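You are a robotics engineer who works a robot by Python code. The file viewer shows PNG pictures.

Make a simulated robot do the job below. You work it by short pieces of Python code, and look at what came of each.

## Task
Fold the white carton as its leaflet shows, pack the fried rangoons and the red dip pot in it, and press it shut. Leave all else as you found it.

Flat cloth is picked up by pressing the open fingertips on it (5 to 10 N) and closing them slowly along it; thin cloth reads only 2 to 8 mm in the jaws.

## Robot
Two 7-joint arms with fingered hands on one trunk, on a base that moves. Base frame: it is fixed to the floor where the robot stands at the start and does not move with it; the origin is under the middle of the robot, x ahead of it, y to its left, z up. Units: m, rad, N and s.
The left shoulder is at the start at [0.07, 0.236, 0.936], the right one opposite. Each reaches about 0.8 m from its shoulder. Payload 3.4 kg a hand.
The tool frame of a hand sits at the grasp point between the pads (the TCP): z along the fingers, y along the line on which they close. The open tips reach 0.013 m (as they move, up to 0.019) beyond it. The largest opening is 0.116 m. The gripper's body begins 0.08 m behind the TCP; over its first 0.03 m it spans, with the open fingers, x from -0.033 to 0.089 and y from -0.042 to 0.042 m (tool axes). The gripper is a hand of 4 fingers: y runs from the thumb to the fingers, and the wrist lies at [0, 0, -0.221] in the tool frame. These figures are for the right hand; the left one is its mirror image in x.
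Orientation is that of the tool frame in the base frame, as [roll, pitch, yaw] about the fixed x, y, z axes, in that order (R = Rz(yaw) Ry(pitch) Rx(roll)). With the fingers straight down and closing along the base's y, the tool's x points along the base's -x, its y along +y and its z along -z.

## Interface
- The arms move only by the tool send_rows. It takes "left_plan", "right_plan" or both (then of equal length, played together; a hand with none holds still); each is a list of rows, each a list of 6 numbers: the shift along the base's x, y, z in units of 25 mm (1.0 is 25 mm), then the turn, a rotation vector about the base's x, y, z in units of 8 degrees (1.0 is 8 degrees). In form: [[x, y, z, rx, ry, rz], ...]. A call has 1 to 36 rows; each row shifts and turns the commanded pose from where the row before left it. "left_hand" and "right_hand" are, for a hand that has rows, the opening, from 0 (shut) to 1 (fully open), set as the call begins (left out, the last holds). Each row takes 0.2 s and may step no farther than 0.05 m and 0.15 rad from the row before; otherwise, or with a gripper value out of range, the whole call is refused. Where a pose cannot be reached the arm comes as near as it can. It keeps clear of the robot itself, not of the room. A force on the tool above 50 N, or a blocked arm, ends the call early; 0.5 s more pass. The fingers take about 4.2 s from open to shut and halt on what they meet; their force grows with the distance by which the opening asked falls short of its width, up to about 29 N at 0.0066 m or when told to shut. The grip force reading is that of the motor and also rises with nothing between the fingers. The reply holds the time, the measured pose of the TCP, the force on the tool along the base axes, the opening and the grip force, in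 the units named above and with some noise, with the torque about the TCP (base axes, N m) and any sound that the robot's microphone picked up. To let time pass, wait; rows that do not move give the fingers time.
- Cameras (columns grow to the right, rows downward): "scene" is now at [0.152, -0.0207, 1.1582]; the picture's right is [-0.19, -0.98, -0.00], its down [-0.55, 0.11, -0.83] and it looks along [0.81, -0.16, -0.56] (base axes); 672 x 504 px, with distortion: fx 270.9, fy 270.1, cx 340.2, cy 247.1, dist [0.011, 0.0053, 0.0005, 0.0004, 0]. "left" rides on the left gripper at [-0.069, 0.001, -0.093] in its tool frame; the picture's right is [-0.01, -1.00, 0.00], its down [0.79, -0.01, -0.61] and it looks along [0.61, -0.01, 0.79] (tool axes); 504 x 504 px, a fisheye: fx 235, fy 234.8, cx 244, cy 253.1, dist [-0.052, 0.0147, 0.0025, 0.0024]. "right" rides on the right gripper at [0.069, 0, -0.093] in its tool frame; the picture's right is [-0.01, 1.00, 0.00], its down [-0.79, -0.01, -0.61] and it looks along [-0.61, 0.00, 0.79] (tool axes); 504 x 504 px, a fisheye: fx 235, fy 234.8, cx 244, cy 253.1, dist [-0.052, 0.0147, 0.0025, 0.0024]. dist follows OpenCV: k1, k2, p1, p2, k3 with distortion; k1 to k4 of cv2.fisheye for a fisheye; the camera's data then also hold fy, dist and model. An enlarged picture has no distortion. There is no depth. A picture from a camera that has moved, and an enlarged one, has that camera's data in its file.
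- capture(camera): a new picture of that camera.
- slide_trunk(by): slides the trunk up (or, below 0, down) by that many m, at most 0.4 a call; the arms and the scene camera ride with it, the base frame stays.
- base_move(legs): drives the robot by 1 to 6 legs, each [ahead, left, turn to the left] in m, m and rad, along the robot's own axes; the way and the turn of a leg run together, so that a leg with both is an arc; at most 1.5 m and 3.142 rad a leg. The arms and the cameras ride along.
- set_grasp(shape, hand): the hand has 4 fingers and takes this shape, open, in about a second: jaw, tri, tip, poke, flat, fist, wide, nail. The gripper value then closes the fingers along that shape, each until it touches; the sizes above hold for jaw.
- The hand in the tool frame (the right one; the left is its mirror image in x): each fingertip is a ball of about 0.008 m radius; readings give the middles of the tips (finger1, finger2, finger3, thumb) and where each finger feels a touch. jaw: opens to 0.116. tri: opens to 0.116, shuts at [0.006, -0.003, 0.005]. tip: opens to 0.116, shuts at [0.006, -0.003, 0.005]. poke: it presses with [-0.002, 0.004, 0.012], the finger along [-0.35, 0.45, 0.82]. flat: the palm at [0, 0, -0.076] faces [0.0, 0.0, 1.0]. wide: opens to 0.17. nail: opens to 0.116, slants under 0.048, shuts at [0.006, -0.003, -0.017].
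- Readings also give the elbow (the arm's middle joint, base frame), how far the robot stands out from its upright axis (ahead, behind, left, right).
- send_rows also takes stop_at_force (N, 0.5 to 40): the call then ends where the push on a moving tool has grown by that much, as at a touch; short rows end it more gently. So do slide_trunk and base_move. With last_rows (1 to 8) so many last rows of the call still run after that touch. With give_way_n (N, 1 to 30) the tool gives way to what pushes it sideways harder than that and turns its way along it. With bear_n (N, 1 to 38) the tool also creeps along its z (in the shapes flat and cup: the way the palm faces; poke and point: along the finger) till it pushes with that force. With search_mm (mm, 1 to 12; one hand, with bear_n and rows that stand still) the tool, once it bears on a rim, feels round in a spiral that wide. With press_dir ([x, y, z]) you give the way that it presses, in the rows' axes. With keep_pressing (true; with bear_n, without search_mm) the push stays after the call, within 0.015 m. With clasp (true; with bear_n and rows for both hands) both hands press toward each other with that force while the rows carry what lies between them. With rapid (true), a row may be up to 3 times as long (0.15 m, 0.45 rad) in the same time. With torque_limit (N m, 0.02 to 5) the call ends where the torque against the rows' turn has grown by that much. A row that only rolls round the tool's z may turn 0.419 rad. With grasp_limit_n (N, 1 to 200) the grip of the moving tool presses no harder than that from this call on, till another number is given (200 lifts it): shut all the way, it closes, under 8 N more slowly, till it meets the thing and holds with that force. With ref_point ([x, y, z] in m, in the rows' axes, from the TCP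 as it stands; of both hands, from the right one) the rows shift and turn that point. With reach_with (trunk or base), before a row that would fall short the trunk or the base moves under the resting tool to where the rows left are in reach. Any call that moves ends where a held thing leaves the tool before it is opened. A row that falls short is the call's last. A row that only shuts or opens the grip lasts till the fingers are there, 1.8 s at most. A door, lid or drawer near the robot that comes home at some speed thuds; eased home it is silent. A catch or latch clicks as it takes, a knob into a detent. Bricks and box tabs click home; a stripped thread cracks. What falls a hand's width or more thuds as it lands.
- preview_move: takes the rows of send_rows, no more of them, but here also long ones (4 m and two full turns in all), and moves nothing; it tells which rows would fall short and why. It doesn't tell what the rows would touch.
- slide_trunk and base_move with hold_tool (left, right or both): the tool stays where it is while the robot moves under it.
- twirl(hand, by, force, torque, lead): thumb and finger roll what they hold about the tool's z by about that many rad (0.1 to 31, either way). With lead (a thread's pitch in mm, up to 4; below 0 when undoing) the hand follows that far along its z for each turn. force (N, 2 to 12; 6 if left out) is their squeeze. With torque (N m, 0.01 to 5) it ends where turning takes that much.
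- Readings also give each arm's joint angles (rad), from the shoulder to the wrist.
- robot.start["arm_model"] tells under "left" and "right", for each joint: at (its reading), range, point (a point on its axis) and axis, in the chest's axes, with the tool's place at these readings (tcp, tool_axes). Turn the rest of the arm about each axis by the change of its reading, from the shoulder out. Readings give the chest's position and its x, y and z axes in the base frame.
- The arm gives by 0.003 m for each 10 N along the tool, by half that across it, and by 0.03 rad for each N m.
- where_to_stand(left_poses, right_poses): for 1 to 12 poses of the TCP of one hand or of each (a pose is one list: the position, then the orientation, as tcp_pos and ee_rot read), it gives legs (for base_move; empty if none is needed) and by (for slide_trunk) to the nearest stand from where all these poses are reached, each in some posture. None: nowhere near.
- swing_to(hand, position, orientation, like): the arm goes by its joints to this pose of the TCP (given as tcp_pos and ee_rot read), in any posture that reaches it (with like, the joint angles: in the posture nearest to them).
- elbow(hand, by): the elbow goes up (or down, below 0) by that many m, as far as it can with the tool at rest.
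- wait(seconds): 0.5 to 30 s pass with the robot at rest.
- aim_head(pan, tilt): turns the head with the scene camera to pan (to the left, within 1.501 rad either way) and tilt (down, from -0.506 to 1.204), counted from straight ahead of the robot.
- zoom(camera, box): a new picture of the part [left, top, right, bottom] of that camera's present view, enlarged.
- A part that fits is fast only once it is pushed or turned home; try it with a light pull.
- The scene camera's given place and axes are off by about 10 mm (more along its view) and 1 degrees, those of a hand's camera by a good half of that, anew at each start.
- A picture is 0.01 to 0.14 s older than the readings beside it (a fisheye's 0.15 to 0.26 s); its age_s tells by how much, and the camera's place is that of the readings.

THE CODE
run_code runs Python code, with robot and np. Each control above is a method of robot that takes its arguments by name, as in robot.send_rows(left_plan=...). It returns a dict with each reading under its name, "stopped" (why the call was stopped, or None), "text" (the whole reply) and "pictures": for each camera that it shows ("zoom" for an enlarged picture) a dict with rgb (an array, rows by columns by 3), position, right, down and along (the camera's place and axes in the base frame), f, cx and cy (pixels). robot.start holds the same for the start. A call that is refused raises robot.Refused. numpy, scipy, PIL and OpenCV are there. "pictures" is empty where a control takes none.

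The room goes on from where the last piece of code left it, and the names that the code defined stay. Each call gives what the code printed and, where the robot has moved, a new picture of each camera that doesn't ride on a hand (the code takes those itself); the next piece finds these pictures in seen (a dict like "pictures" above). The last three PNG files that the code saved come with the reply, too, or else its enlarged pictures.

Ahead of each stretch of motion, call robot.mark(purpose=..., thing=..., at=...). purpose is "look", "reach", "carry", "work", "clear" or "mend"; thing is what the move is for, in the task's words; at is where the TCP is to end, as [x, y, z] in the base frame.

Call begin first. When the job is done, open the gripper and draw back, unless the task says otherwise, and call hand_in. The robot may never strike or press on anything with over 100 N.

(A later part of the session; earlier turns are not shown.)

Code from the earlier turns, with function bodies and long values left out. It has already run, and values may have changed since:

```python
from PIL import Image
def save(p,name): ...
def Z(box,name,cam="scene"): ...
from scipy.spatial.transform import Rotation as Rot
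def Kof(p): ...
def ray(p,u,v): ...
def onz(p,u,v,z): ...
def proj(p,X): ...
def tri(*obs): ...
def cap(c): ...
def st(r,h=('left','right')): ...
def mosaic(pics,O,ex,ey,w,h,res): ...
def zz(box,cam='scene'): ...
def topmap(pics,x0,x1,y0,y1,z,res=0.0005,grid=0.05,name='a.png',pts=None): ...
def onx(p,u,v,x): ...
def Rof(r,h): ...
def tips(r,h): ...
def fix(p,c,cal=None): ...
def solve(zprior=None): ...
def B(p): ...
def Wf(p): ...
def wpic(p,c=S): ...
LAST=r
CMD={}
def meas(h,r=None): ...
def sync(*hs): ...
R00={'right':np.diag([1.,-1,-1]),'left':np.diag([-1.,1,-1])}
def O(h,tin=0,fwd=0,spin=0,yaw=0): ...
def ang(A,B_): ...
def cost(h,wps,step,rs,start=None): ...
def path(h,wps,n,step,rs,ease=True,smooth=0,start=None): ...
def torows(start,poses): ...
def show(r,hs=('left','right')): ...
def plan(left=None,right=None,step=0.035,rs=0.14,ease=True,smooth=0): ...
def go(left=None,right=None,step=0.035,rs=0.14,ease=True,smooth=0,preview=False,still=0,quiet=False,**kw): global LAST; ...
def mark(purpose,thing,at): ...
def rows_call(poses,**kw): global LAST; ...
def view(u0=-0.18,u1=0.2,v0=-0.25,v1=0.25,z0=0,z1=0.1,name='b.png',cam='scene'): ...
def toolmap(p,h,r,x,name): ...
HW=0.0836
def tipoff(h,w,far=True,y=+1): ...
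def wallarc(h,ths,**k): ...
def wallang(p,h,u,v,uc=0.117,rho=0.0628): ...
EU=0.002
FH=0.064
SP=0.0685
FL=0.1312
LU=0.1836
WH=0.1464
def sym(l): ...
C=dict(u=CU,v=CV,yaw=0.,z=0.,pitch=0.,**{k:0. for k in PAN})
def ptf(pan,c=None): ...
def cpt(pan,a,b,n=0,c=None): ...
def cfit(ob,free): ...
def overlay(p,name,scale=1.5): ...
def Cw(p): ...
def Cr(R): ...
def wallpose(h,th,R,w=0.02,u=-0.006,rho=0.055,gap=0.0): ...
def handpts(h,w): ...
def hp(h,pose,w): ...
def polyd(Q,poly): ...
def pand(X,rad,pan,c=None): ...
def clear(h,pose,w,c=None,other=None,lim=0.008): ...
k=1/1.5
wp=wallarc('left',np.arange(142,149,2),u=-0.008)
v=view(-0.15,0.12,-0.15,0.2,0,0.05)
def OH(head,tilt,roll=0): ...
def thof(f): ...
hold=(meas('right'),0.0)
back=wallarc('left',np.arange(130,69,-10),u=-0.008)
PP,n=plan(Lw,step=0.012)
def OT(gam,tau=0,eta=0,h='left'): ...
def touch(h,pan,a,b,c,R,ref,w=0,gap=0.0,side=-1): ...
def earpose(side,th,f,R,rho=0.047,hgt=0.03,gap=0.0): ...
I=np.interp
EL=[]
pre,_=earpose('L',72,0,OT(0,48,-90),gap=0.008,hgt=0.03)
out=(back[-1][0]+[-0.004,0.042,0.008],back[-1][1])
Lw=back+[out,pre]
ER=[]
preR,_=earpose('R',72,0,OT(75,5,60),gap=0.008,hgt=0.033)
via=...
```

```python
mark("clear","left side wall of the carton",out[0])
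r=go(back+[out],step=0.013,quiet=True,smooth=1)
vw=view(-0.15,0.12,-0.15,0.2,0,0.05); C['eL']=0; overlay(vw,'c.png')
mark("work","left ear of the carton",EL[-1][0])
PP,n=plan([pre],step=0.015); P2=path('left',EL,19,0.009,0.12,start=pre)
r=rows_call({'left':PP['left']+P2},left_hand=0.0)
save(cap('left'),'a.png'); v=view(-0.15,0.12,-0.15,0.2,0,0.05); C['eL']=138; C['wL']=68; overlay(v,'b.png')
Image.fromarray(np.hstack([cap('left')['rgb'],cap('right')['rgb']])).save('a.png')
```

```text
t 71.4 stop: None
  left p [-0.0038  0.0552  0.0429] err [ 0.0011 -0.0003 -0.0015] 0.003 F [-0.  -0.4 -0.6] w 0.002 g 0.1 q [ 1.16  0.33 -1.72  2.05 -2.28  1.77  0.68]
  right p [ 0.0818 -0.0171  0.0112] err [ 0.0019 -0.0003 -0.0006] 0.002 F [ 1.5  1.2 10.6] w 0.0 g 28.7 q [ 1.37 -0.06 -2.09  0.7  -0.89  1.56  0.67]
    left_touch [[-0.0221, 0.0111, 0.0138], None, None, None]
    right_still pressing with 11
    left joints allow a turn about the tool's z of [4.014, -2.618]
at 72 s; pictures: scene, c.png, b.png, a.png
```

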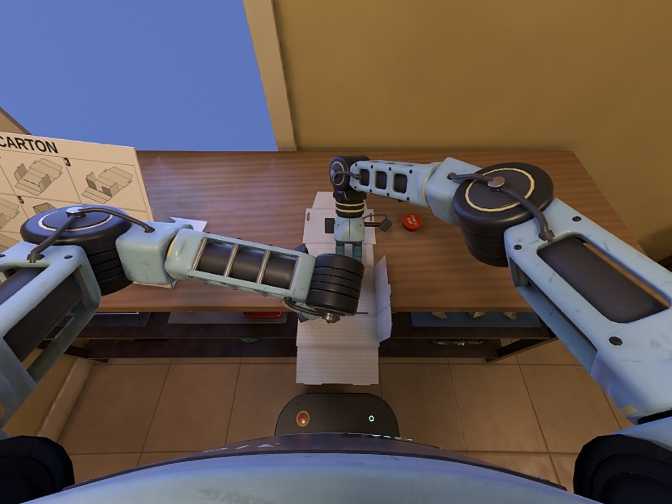

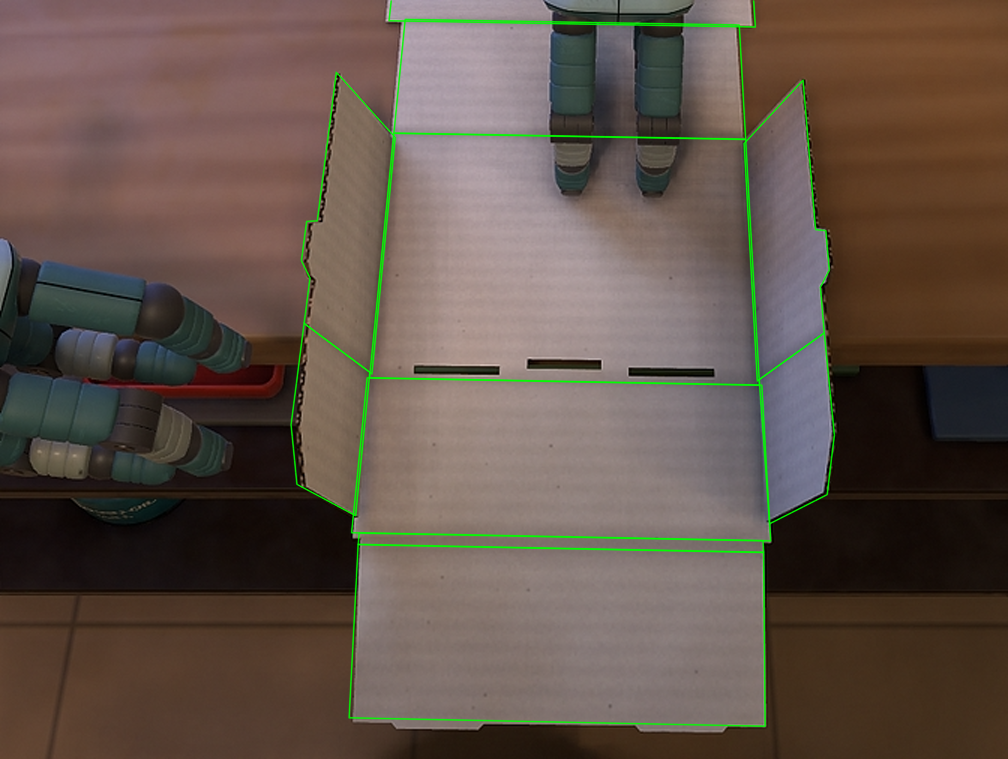

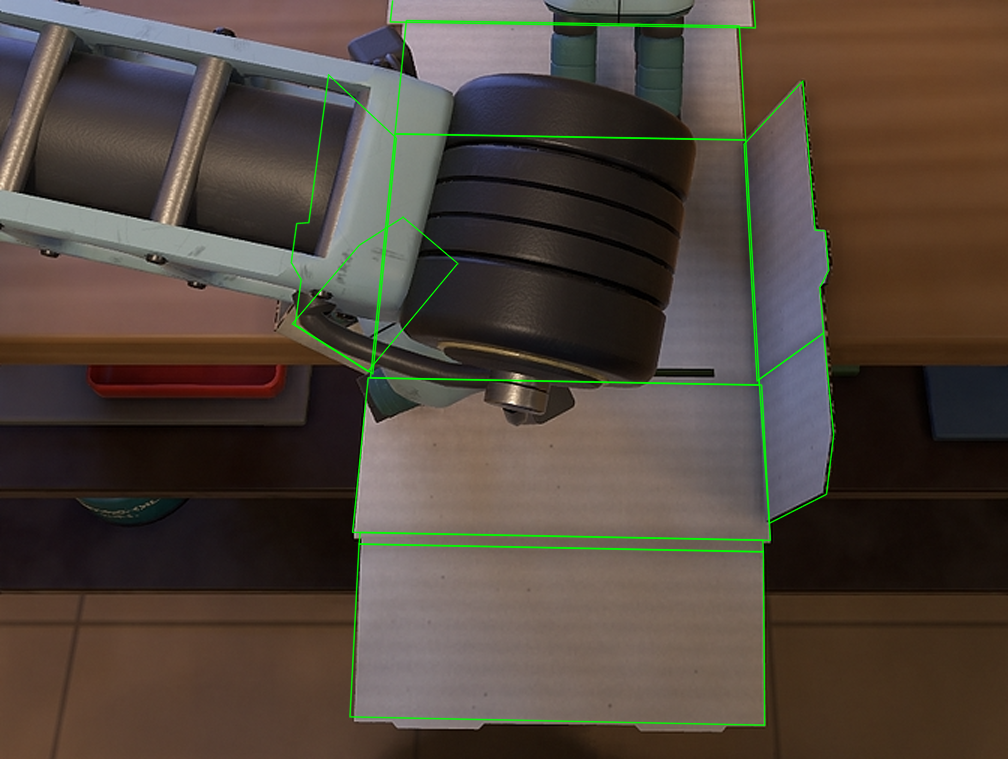

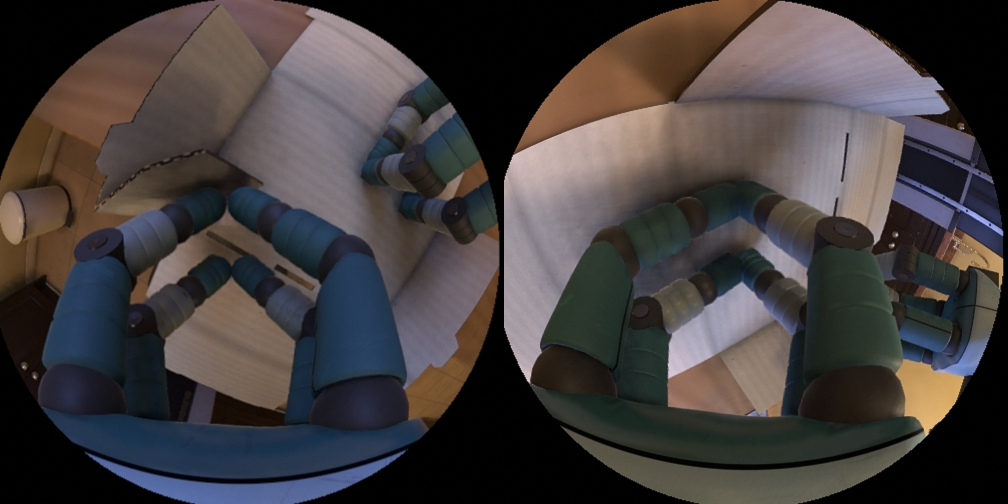

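```python
lraw=cap('left'); lc=wpic(lraw,'left')
cfit([(lc,'wL',0.117,WH,220,4),(lc,'wL',EU,WH,97,209),(lc,'eL',-0.0576,0.1364,205,150),(lc,'eL',-0.0576,HW+.002,264,184),(v,'wL',EU,WH,277*k,328*k)],['wL','eL'])
overlay(lc,'a.png',2)
print(proj(lc,Wf(tips(LAST,'left'))))
```

```text
{'wL': 59.0393, 'eL': 136.9514} res [ 3.2 -2.7 -1.9 -1.9  0.2 -1.7  2.8  1.6 -1.9 -0.4]
[[208.8248 204.3095]
 [218.8409 271.6314]
 [250.2467 272.055 ]
 [249.104  204.6661]]
at 72 s; pictures: a.png
```

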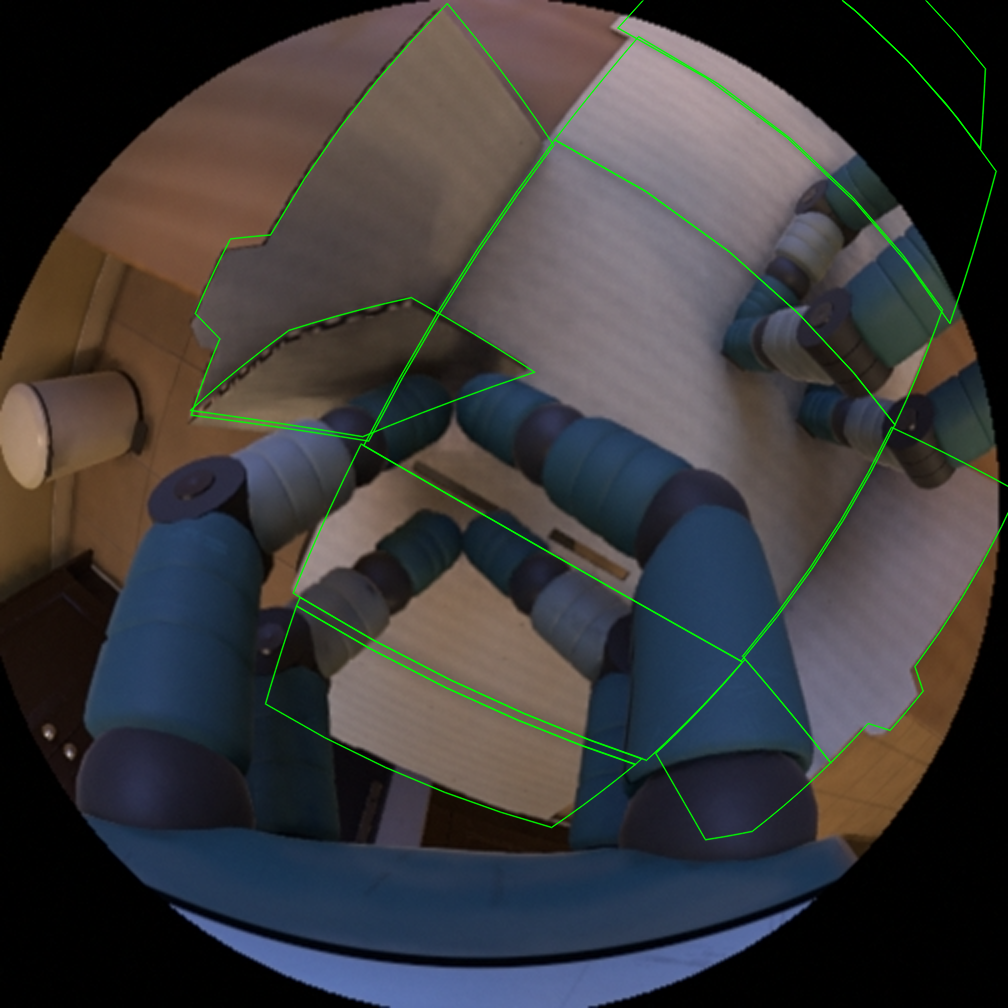

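```python
C['wL']=72; C['eL']=70
via=[EL[12],EL[10],(Cw([-0.055,0.02,0.04]),OT(25,12,-10)),(Cw([-0.09,-0.05,0.037]),OT(55,4,0)),(Cw([-0.088,-0.125,0.034]),OT(72,3,60)),preR]
PP,n=plan(via,step=0.016,smooth=1)
for a in PP['left']: print(a[0],clear('left',a,0.0,other=hold))
go(via+ER,step=0.013,preview=True)
```

```text
[-0.0135  0.0514  0.044 ] {'eL': (-8.5, 45)}
[-0.026   0.0468  0.043 ] {'eL': (-8.9, 12)}
[-0.0407  0.0418  0.0418] {'eL': (-9.9, 6)}
[-0.0553  0.0357  0.0413] {'eL': (-5.9, 0)}
[-0.0685  0.0277  0.041 ] {'eL': (6.5, 0)}
[-0.0789  0.0167  0.0406] {}
[-0.0869  0.0032  0.04  ] {}
[-0.0943 -0.0109  0.0394] {}
[-0.1017 -0.0251  0.0388] {}
[-0.1077 -0.0395  0.0381] {}
[-0.1104 -0.0548  0.0375] {}
[-0.1107 -0.0706  0.0369] {}
[-0.1106 -0.0865  0.0362] {'eR': (4.2, 31)}
[-0.1104 -0.1023  0.0356] {'eR': (-6.0, 30)}
[-0.1063 -0.1153  0.0343] {'eR': (0.7, 29)}
[-0.095  -0.1231  0.032 ] {'eR': (7.2, 33)}
[-0.082  -0.1276  0.0295] {}
[-0.0728 -0.1308  0.0277] {'eR': (7.4, 9)}
36 rows: every row is in reach
left fingertips at the last pose, as now bent (base frame): [[0.503, -0.319, 0.865], [0.469, -0.309, 0.853], [0.463, -0.325, 0.854], [0.497, -0.336, 0.866]]
at 72 s; pictures: scene
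```

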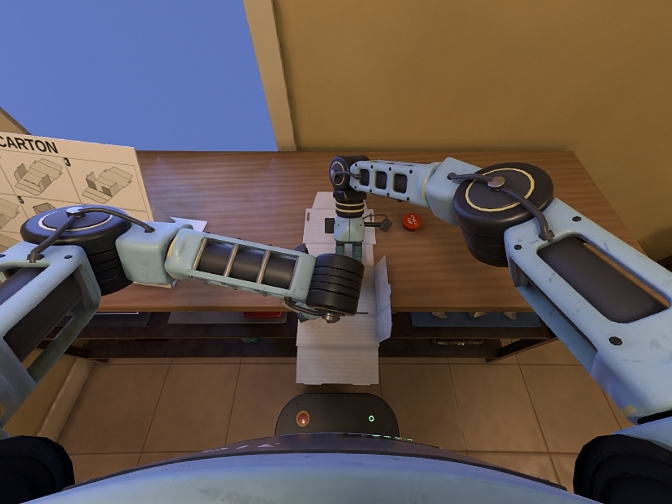

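```python
def ok(left=None,right=None,**kw):
    PP,n=plan(left,right,**kw); k_=int(np.ceil(n/36)); idx=list(range(n-1,-1,-k_))[::-1]
    t=robot.preview_move(**{h+'_plan':torows(CMD[h],[PP[h][i] for i in idx]) for h in PP})['text'].split('\n')[0]; print(n,t); return t.startswith('every row')
via=[EL[12],EL[10],(Cw([-0.055,0.02,0.04]),OT(25,12,-10)),(Cw([-0.096,-0.05,0.028]),OT(55,5,0)),(Cw([-0.096,-0.135,0.028]),OT(72,5,20)),preR]
PP,n=plan(via,step=0.018,smooth=1)
cl=[clear('left',a,0.0,other=hold) for a in PP['left']]; print(cl[5:])
if ok(via+ER,step=0.013) and min([d[0] for c_ in cl[5:] for d in c_.values()]+[9])>2:
    mark("reach","right ear of the carton",preR[0])
    r=go(via,step=0.018,smooth=1)
    vw=view(-0.15,0.12,-0.15,0.2,0,0.05); overlay(vw,'c.png')
    mark("work","right ear of the carton",ER[-1][0])
    r=go(ER,step=0.009)
    C['wR']=60; C['eR']=137
    lc=wpic(cap('left'),'left'); overlay(lc,'a.png',2)
```

```text
[{}, {}, {}, {}, {}, {}, {}, {'eR': (-1.2, 33)}, {'eR': (3.5, 32)}, {}, {}, {}, {'eR': (7.4, 9)}]
38 every row is in reach
at 72 s; pictures: scene
```

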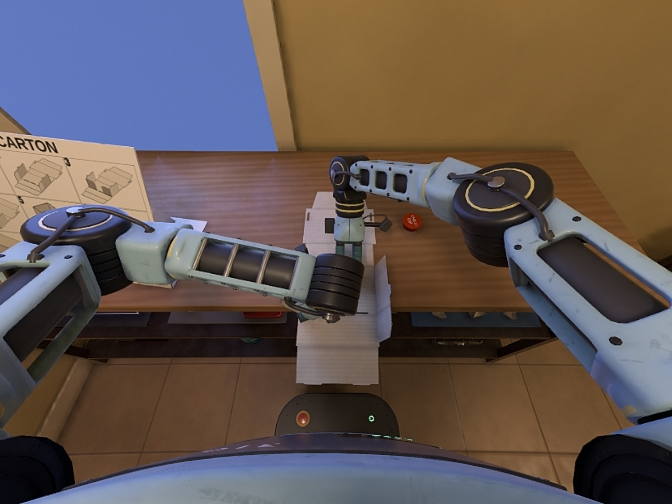

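```python
via=[EL[12],EL[10],(Cw([-0.055,0.02,0.04]),OT(25,12,-10)),(Cw([-0.094,-0.05,0.05]),OT(55,5,0)),(Cw([-0.094,-0.135,0.047]),OT(72,5,20)),preR]
PP,n=plan(via,step=0.018,smooth=1)
cl=[clear('left',a,0.0,other=hold) for a in PP['left']]; print(cl[5:])
if ok(via+ER,step=0.0145) and min([d[0] for c_ in cl[5:] for d in c_.values()]+[9])>2:
    mark("reach","right ear of the carton",preR[0])
    r=go(via,step=0.018,smooth=1)
    vw=view(-0.15,0.12,-0.15,0.2,0,0.05); overlay(vw,'c.png')
    mark("work","right ear of the carton",ER[-1][0])
    r=go(ER,step=0.009)
    C['wR']=60; C['eR']=137
    lc=wpic(cap('left'),'left'); overlay(lc,'a.png',2)
```

```text
[{}, {}, {}, {}, {}, {}, {}, {'eR': (7.8, 28)}, {}, {}, {}, {}, {'eR': (7.4, 9)}]
35 every row is in reach
t 75.8 stop: None
  left p [-0.0743 -0.1331  0.0241] err [-0.0015 -0.0022 -0.0036] 0.008 F [ 0.5 -0.4  0.7] w 0.0101 g 23.8 q [ 0.96 -0.25 -1.62  1.47 -2.2   1.7   1.43]
  right p [ 0.0821 -0.0173  0.0114] err [ 0.0023 -0.0005 -0.0004] 0.002 F [ 1.3  2.  10.6] w 0.0 g 28.9 q [ 1.36 -0.06 -2.09  0.69 -0.89  1.56  0.67]
    right_still pressing with 11
    left joints allow a turn about the tool's z of [4.538, -1.222]
t 81.2 stop: None
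  left p [-0.0093 -0.0479  0.0452] err [-0.0012 -0.0018 -0.0002] 0.009 F [-0.6  0.4  0.6] w 0.0056 g 22.5 q [ 1.39  0.26 -1.9   2.02 -2.2   1.17 -0.09]
  right p [ 0.0821 -0.0173  0.0113] err [ 0.0023 -0.0005 -0.0005] 0.002 F [ 0.9  1.3 10.7] w 0.0 g 28.8 q [ 1.36 -0.06 -2.09  0.69 -0.89  1.56  0.67]
    left_touch [None, None, None, [-0.0221, -0.0049, 0.0102]]
    right_still pressing with 11
    left joints allow a turn about the tool's z of [3.491, -3.84]
at 81 s; pictures: scene, b.png, c.png, a.png
```

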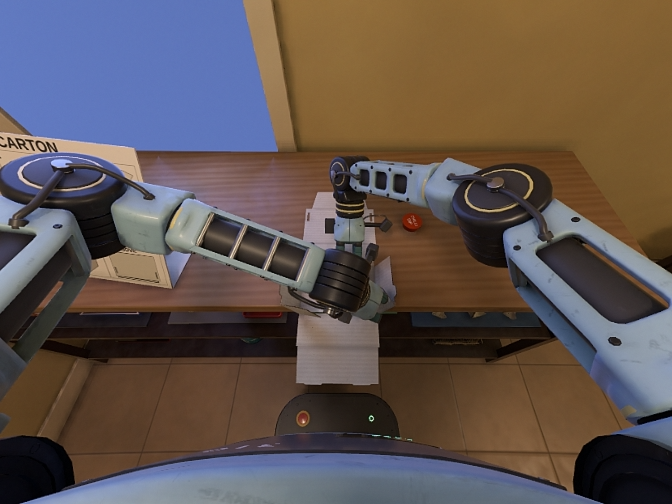

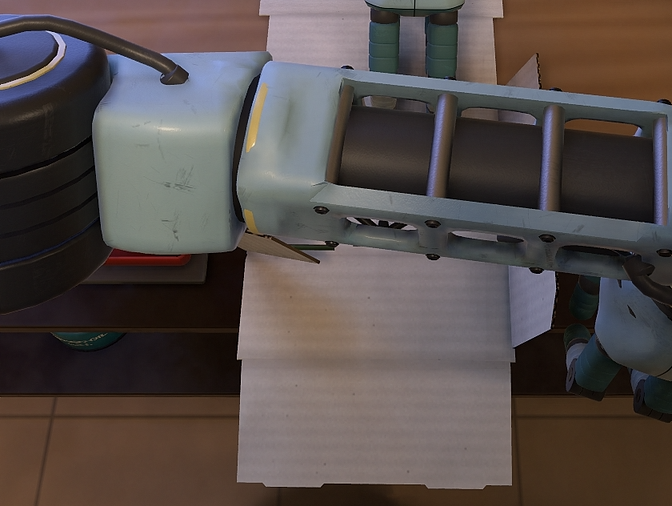

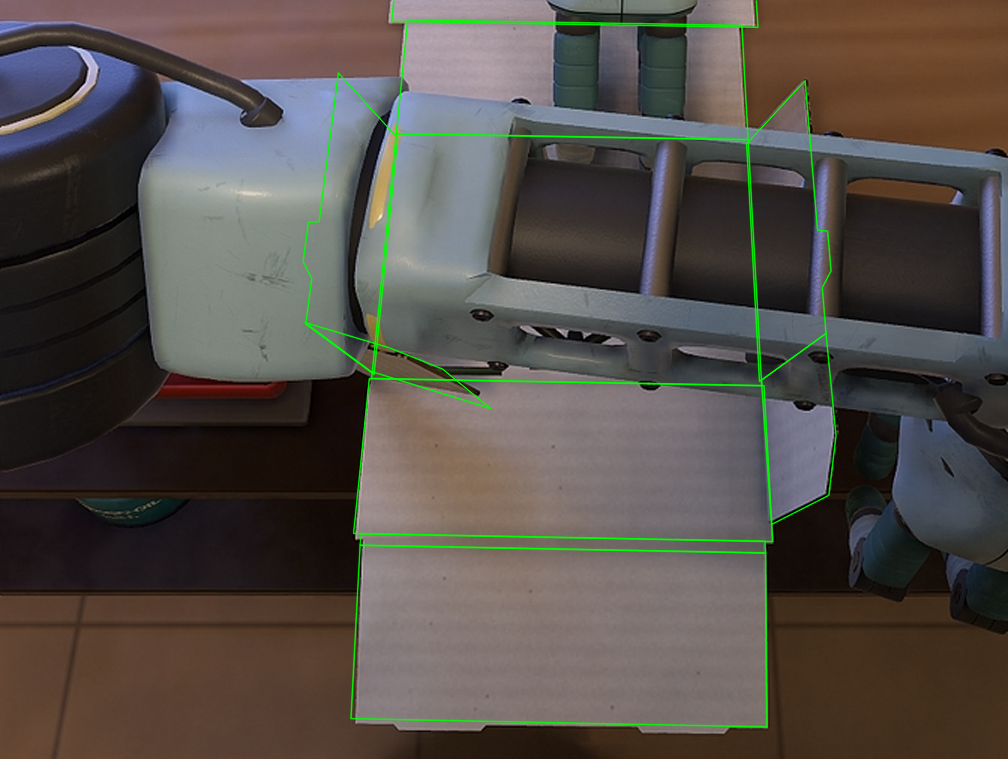

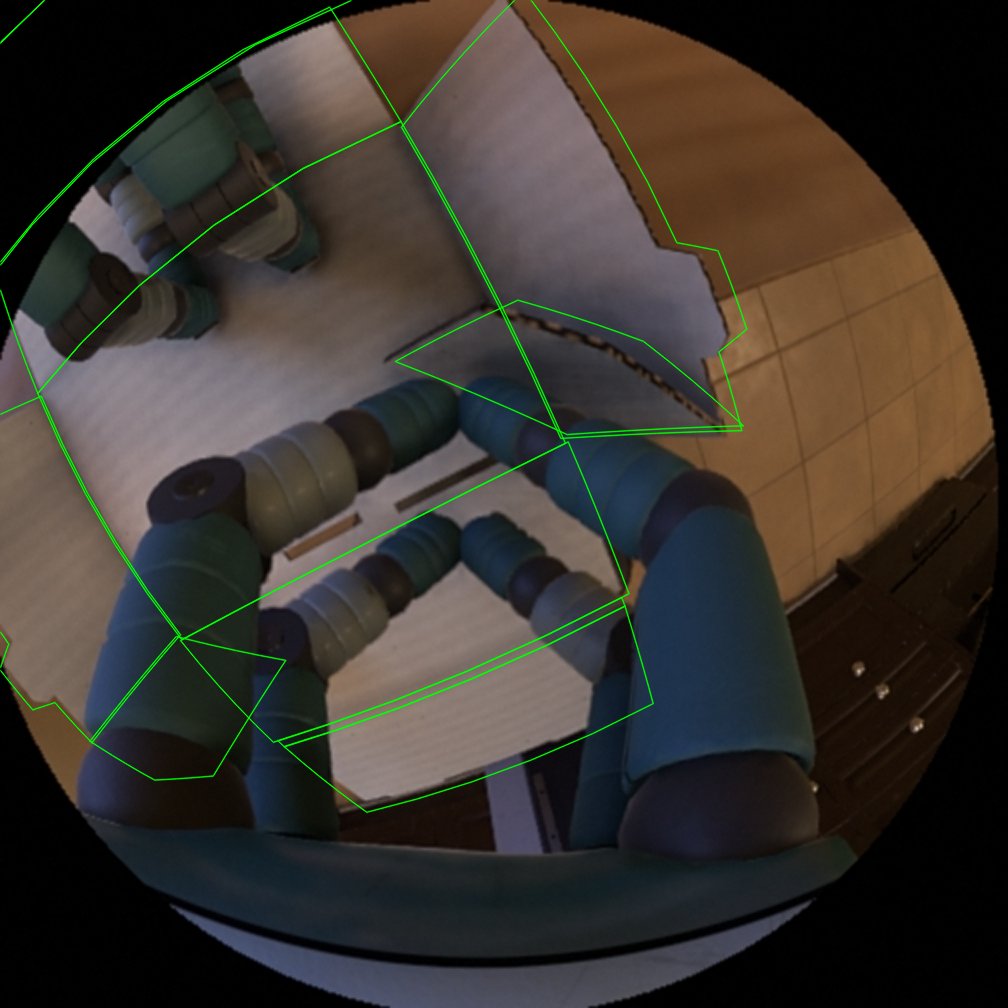

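```python
C.update(wL=66,wR=67,eL=71,eR=70)
def flappose(al,be,R,rho=0.043,vc=0.066,w=0.0,gap=0.0):
    c=dict(C); c.update(front=al,spine=be/2,flap=be/2)
    return touch('left','flap',-SP-rho,vc,c,R,[-0.019,-(w/2+0.0075),0.005],w=w,gap=gap),c
def Rfront(al): return Cr(O('left',tin=I(al,[0,45,97],[78,68,55]),spin=I(al,[0,60,97],[35,10,0]),yaw=I(al,[0,45,97],[0,-12,-12])))
FR=[]
for al in list(range(0,91,10))+[97]:
    pose,c=flappose(al,al*0.36,Rfront(al)); FR.append(pose); print(al,pose[0],clear('left',pose,0,c,hold))
pu,_=flappose(0,0,Rfront(0),gap=0.005); po=(pu[0]+[0,0.03,0.0],pu[1])
via=[ER[12],ER[10],(Cw([-0.058,-0.025,0.045]),OT(10,14,-30)),(Cw([-0.1,0.07,0.05]),Cr(O('left',tin=55,spin=15))),(po[0]+[0,0.003,0.045],po[1]),po,pu]
PP,n=plan(via,step=0.02,smooth=1)
for a in PP['left']: print(a[0],clear('left',a,0.0,other=hold))
ok(via+FR,step=0.02)
```

```text
0 [-0.1412  0.0824 -0.0402] {'flap': (-0.0, 31)}
10 [-0.1465  0.0823 -0.0158] {'flap': (-0.0, 32)}
20 [-0.1463  0.0819  0.01  ] {'flap': (0.0, 32)}
30 [-0.1394  0.0811  0.0363] {'flap': (0.0, 32)}
40 [-0.1261  0.0799  0.0604] {'flap': (-0.0, 31)}
50 [-0.1077  0.0789  0.0802] {'flap': (0.0, 30)}
60 [-0.0861  0.0782  0.0944] {'flap': (-0.0, 22)}
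70 [-0.0671  0.0776  0.1031] {'flap': (0.0, 0)}
80 [-0.0473  0.077   0.1082] {'flap': (-0.0, 0)}
90 [-0.0268  0.0762  0.1094] {'flap': (-0.0, 0)}
97 [-0.0123  0.0757  0.1079] {'flap': (-0.0, 0)}
[-0.0136 -0.0437  0.0454] {'eR': (-9.3, 68)}
[-0.0215 -0.041   0.0451] {'eR': (-6.0, 44)}
[-0.0306 -0.0391  0.0443] {'eR': (-1.5, 44)}
[-0.0415 -0.0364  0.0436] {'eR': (-5.5, 34)}
[-0.0564 -0.0299  0.0442] {'eR': (-9.8, 27)}
[-0.0716 -0.0199  0.0455] {'eR': (6.1, 32)}
[-0.0821 -0.0075  0.0465] {}
[-0.0889  0.0067  0.0473] {}
[-0.095   0.0212  0.0481] {}
[-0.1011  0.0358  0.0488] {}
[-0.1072  0.0503  0.0496] {}
[-0.1133  0.0647  0.0499] {}
[-0.1193  0.0777  0.0461] {}
[-0.1252  0.0886  0.0354] {}
[-0.1312  0.0985  0.0215] {'flap': (4.7, 44)}
[-0.1366  0.1076  0.0072] {'flap': (7.3, 0)}
[-0.1402  0.113  -0.009 ] {}
[-0.1412  0.1136 -0.0276] {}
[-0.1412  0.1075 -0.0422] {}
[-0.1412  0.0947 -0.0471] {}
[-0.1412  0.0824 -0.0471] {'flap': (5.0, 33)}
33 every row is in reach
at 81 s; pictures: scene
```

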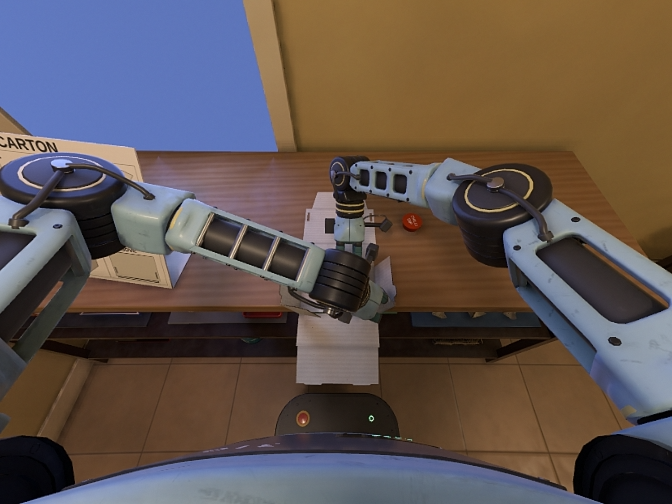

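```python
via=[ER[12],ER[10],(Cw([-0.058,-0.028,0.045]),OT(10,14,-30)),(Cw([-0.1,0.08,0.055]),Cr(O('left',tin=55,spin=15))),(po[0]+[0,0.007,0.045],po[1]),po,pu]
mark("reach","front wall of the carton",pu[0])
r=go(via,step=0.02,smooth=1,left_hand=0.003/0.116)
vw=view(-0.15,0.12,-0.15,0.2,0,0.05); overlay(vw,'c.png')
mark("work","front wall of the carton",FR[-1][0])
r=go(FR,step=0.014)
C.update(front=95,spine=17,flap=17)
v=view(-0.1,0.12,-0.13,0.16,0,0.1); overlay(v,'b.png')
Image.fromarray(np.hstack([cap('left')['rgb'],cap('right')['rgb']])).save('a.png')
```

```text
t 86.7 stop: None
  left p [-0.1424  0.0819 -0.0481] err [-0.0012 -0.0005 -0.001 ] 0.003 F [ 0.2 -0.7  0.8] w 0.0151 g 3.2 q [-0.25  0.89 -0.81  1.7  -0.75  0.83 -2.92]
  right p [ 0.0818 -0.0172  0.0113] err [ 0.002  -0.0004 -0.0005] 0.003 F [ 2.9 -0.5 10.8] w 0.0 g 29.4 q [ 1.36 -0.06 -2.09  0.69 -0.9   1.56  0.67]
    right_still pressing with 11
    left joints allow a turn about the tool's z of [0.175, -6.283]
t 92.5 stop: None
  left p [-0.0125  0.0764  0.1047] err [-0.0002  0.0008 -0.0032] 0.010 F [-0.9  0.3  1.4] w 0.0103 g 3.1 q [ 0.53  1.26 -1.14  2.34 -1.65  0.49 -0.66]
  right p [ 0.0804 -0.0188  0.0106] err [ 0.0005 -0.0021 -0.0012] 0.003 F [ 0.  0. 11.] w 0.0 g 28.5 q [ 1.36 -0.06 -2.09  0.69 -0.9   1.56  0.67]
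    right_still pressing with 11
    left joints allow a turn about the tool's z of [2.269, -3.665]
at 95 s; pictures: scene, c.png, b.png, a.png
```

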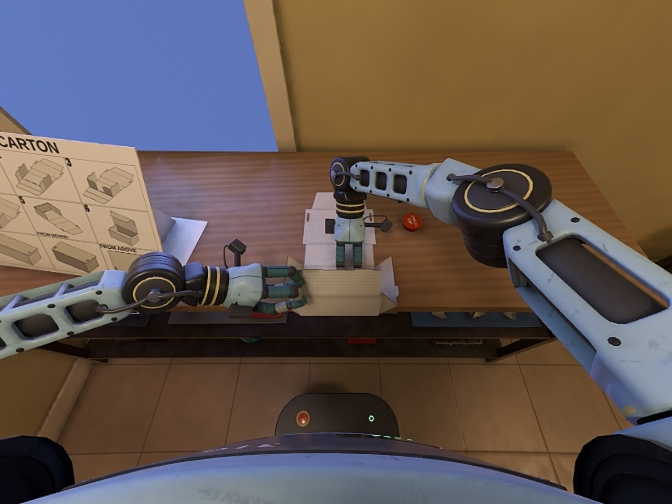

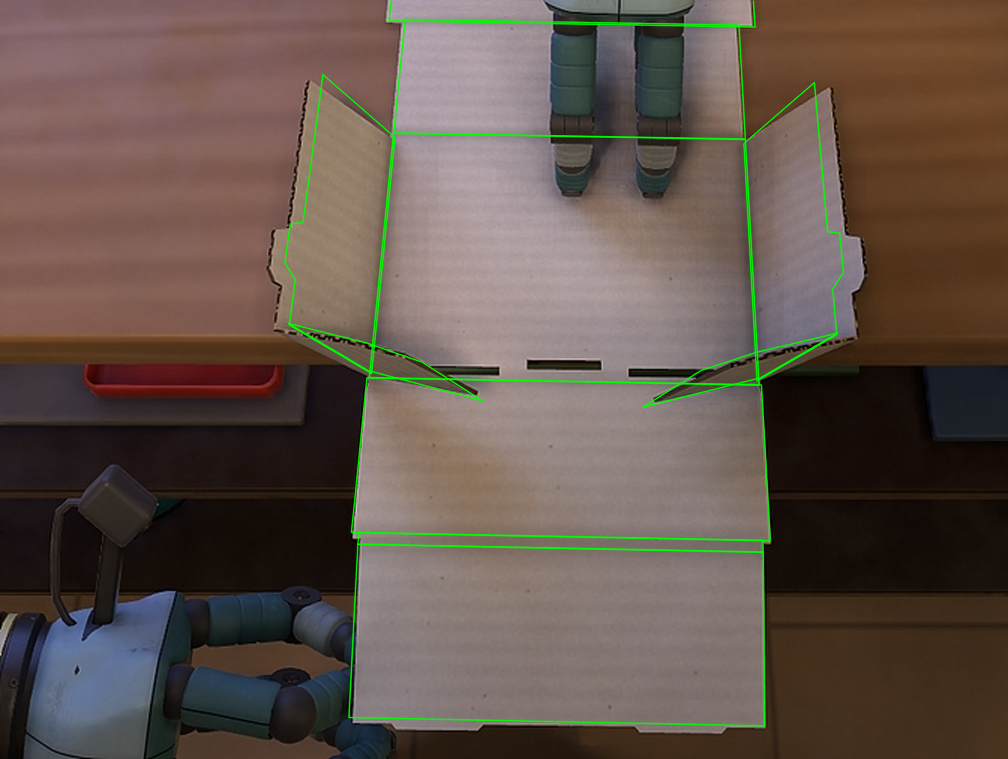

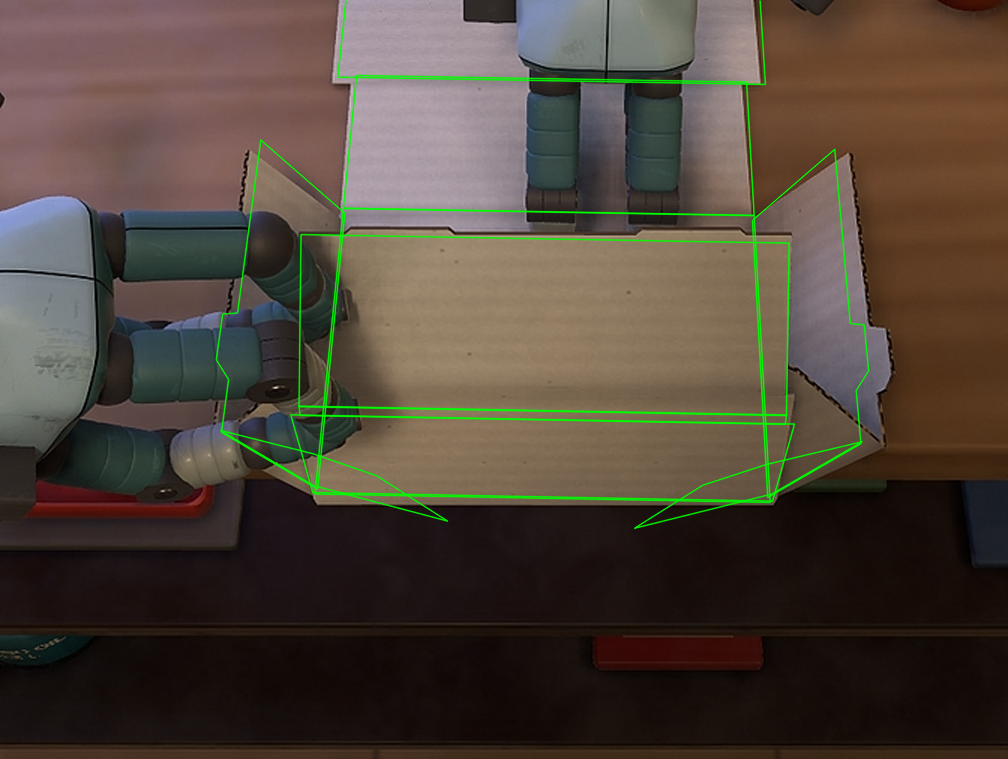

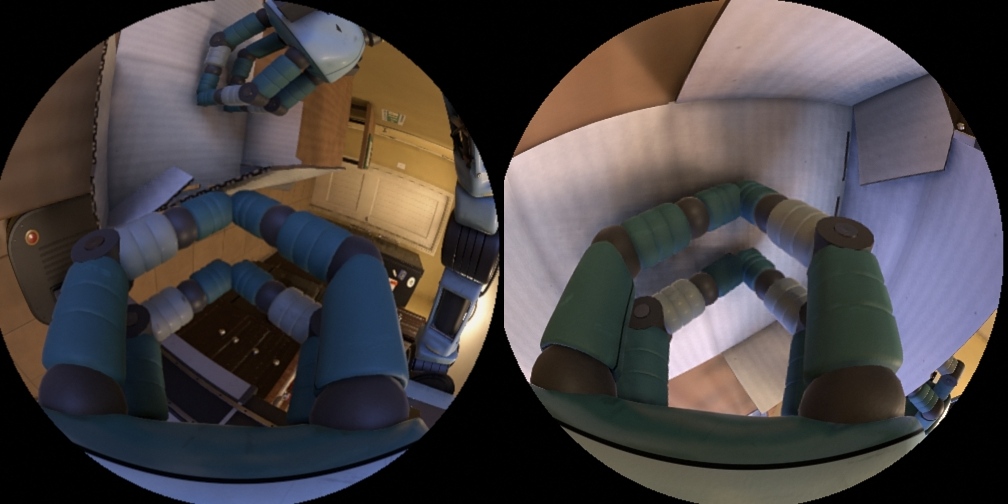

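```python
cfit([(v,'wL',0.117,WH,248*k,150*k),(v,'wR',0.117,-WH,850*k,153*k),(v,'flap',-FL,-.0785,791*k,234*k),(v,'front',-FH,-.0846,794*k,394*k),(v,'lid',LU-.001,-.0916,760*k,84*k),(v,'lid',LU-.001,.0916,333*k,83*k),(v,'wR',EU,-WH,883*k,446*k)],['u','v','yaw','wR','wL','front','flap'])
C.update(front=52,spine=3,flap=3,eL=73,eR=73)
def lwall(th,gap=0.0):
    c=dict(C); c['wL']=th
    return touch('left','wL',0.054,HW+0.05,c,Cr(O('left',tin=55)),[-0.019,-0.009,0.005],w=0.003,gap=gap)
lw0=lwall(C['wL'],0.004)
via=[FR[8],FR[7],FR[6],(FR[5][0]+[0,0.01,0],FR[5][1]),(Cw([-0.07,0.135,0.075]),Cr(O('left',tin=60))),(lw0[0]+[-0.01,0.015,0.005],lw0[1]),lw0]
PP,n=plan(via,step=0.02,smooth=1)
cl=[clear('left',a,0.003,other=hold) for a in PP['left']]; print(cl)
if ok(via,step=0.02):
    mark("reach","left side wall of the carton",lw0[0])
    r=go(via,step=0.02,smooth=1)
    v=view(-0.1,0.12,-0.13,0.16,0,0.1); overlay(v,'b.png')
    Image.fromarray(np.hstack([cap('left')['rgb'],cap('right')['rgb']])).save('a.png')
```

```text
{'u': -0.0217, 'v': 0.0043, 'yaw': -0.1587, 'wR': 59.7219, 'wL': 62.2445, 'front': 105.5838, 'flap': -6.194} res [-0.1 -0.2 -0.2  0.   0.5 -0.1 -0.2  0.1  0.3 -0.1 -0.6 -0.2  0.1  0.2]
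[{}, {}, {'flap': (-4.9, 47)}, {'flap': (-6.5, 69)}, {'flap': (-3.9, 0)}, {'flap': (-3.7, 22)}, {}, {}, {}, {}, {}, {}, {}, {}, {'wL': (4.0, 27)}]
15 every row is in reach
t 101.0 stop: None
  left p [0.0141 0.1322 0.0311] err [ 0.0005 -0.0017 -0.0025] 0.008 F [ 0.7 -0.4 -1.1] w 0.0141 g 14.7 q [ 0.4   1.14 -1.01  1.92 -1.12  0.76 -1.46]
  right p [ 0.0805 -0.0188  0.0104] err [ 0.0006 -0.0021 -0.0014] 0.007 F [ 1.1 -0.7  9.9] w 0.0 g 29.1 q [ 1.36 -0.06 -2.09  0.69 -0.9   1.56  0.67]
    right_still pressing with 11
    left joints allow a turn about the tool's z of [1.571, -5.236]
at 104 s; pictures: scene, b.png, a.png
```

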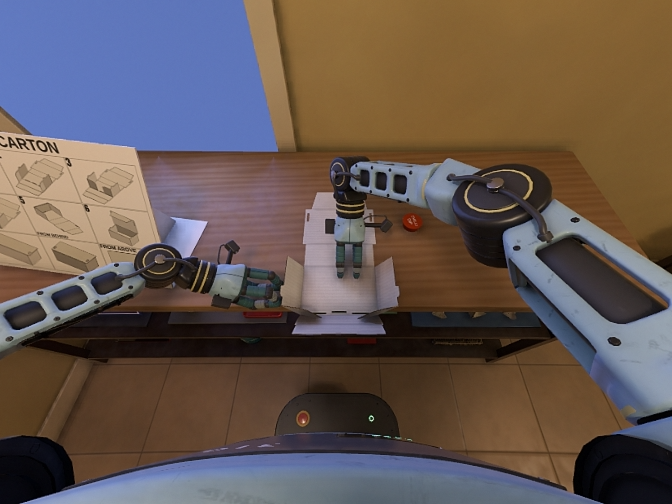

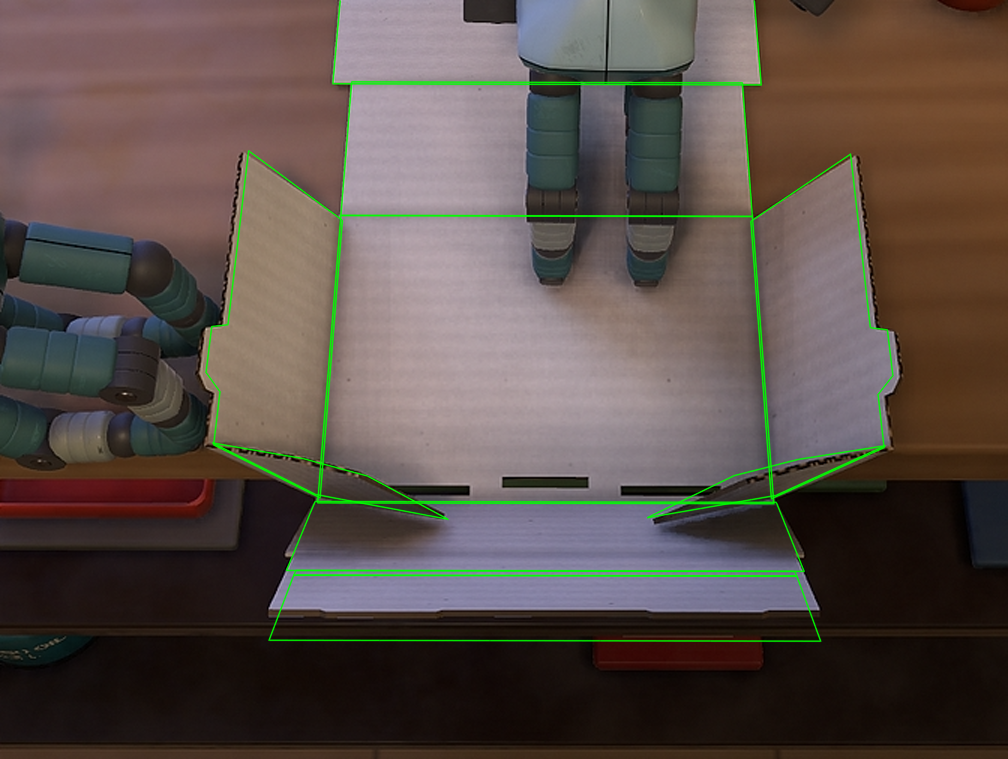

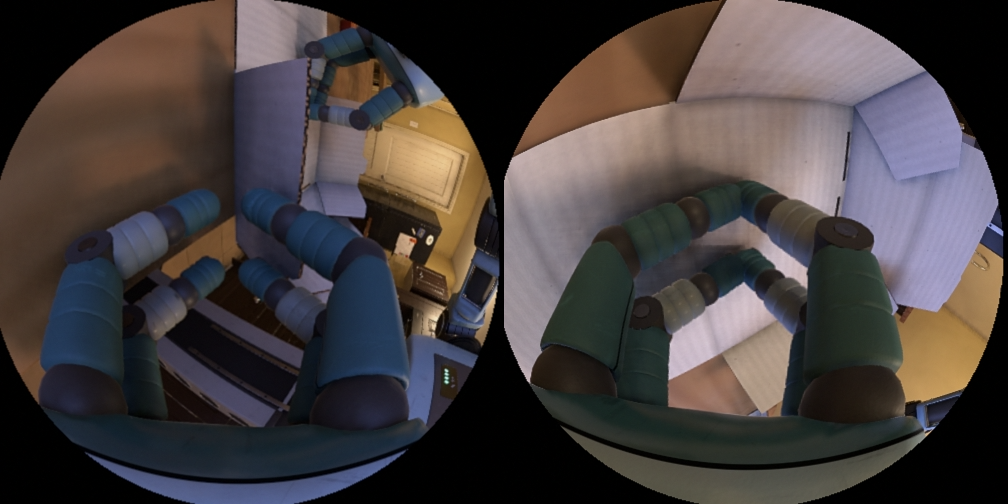

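```python
cfit([(v,'wL',0.117,WH,244*k,153*k),(v,'wR',0.117,-WH,854*k,155*k),(v,'flap',-FL,-.0785,819*k,610*k),(v,'flap',-FL,.0785,269*k,609*k),(v,'front',-FH,-.0846,803*k,556*k),(v,'front',-FH,.0846,286*k,555*k),(v,'lid',LU-.001,-.0916,760*k,84*k),(v,'lid',LU-.001,.0916,333*k,83*k),(v,'floor',0.0098,0.016,503*k,477*k)],['u','v','yaw','wR','wL','front','flap'])
def Rroof(roll): return Cr(O('right',fwd=-25,tin=roll))
pr=meas('right')[0]; CMD['right']=(pr,CMD['right'][1])
up=(Cw([0.1,-0.035,0.085]),Rroof(9))
Rw=[(pr+[0,0,0.03],CMD['right'][1]),up]
PP,n=plan(right=Rw,step=0.02)
print([clear('right',a,0.0,other=(CMD['left'],0.01)) for a in PP['right']])
if ok(right=Rw,step=0.02):
    mark("reach","both side walls of the carton",up[0])
    r=go([CMD['left']],Rw,step=0.02,left_hand=0.013/0.116,right_hand=0.5)
    r=LAST=robot.set_grasp(shape='wide',hand='right'); show(r)
    print(r['left_fingertips'],r['right_fingertips'])
    v=view(-0.1,0.14,-0.16,0.16,0,0.1); overlay(v,'b.png')
    Image.fromarray(np.hstack([cap('left')['rgb'],cap('right')['rgb']])).save('a.png')
```

```text
{'u': -0.0219, 'v': 0.0042, 'yaw': -0.1632, 'wR': 57.9653, 'wL': 60.3865, 'front': 56.5025, 'flap': 1.722} res [-0.3 -0.9 -0.   0.1  0.9 -0.  -0.4 -0.   0.5  0.  -0.2  0.   0.5  0.3 -0.5  0.2 -0.7 -0.1]
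[{'floor': (1.3, 22), 'back': (4.7, 69), 'table': (3.3, 22)}, {}, {}, {}, {}, {}, {}, {}, {}, {}, {}, {}, {}, {}, {}]
15 every row is in reach
t 109.8 stop: None
  left p [0.0144 0.1317 0.0312] err [ 0.0007 -0.0022 -0.0024] 0.008 F [-0.3  0.   0.2] w 0.0129 g 0.1 q [ 0.4   1.15 -1.01  1.93 -1.13  0.76 -1.45]
  right p [ 0.0776 -0.0293  0.0819] err [-0.0004  0.0017 -0.0041] 0.004 F [ 0.9 -0.4  0.7] w 0.0577 g 0.1 q [ 1.52  0.36 -1.85  1.36 -1.1   1.39 -0.64]
    left joints allow a turn about the tool's z of [1.571, -5.236]
    right joints allow a turn about the tool's z of [4.014, -2.443]
t 110.8 stop: None
  left p [0.0148 0.1333 0.0309] err [ 0.0012 -0.0006 -0.0027] 0.006 F [-0.3 -0.4 -0.6] w 0.0129 g 0.0 q [ 0.4   1.15 -1.01  1.93 -1.13  0.76 -1.45]
  right p [ 0.0778 -0.0294  0.0821] err [-0.0002  0.0016 -0.0039] 0.006 F [-0.6 -0.3 -0.3] w 0.1699 g 0.0 q [ 1.52  0.36 -1.85  1.36 -1.1   1.39 -0.64]
[[-0.019, 0.0146, 0.0041], [0.0188, 0.0147, 0.0046], [0.0199, -0.015, 0.0047], [-0.0193, -0.0138, 0.0051]] [[0.0187, 0.0931, -0.0123], [-0.0192, 0.0926, -0.0122], [-0.0192, -0.0928, -0.0126], [0.0191, -0.093, -0.0121]]
at 111 s; pictures: scene, b.png, a.png
```

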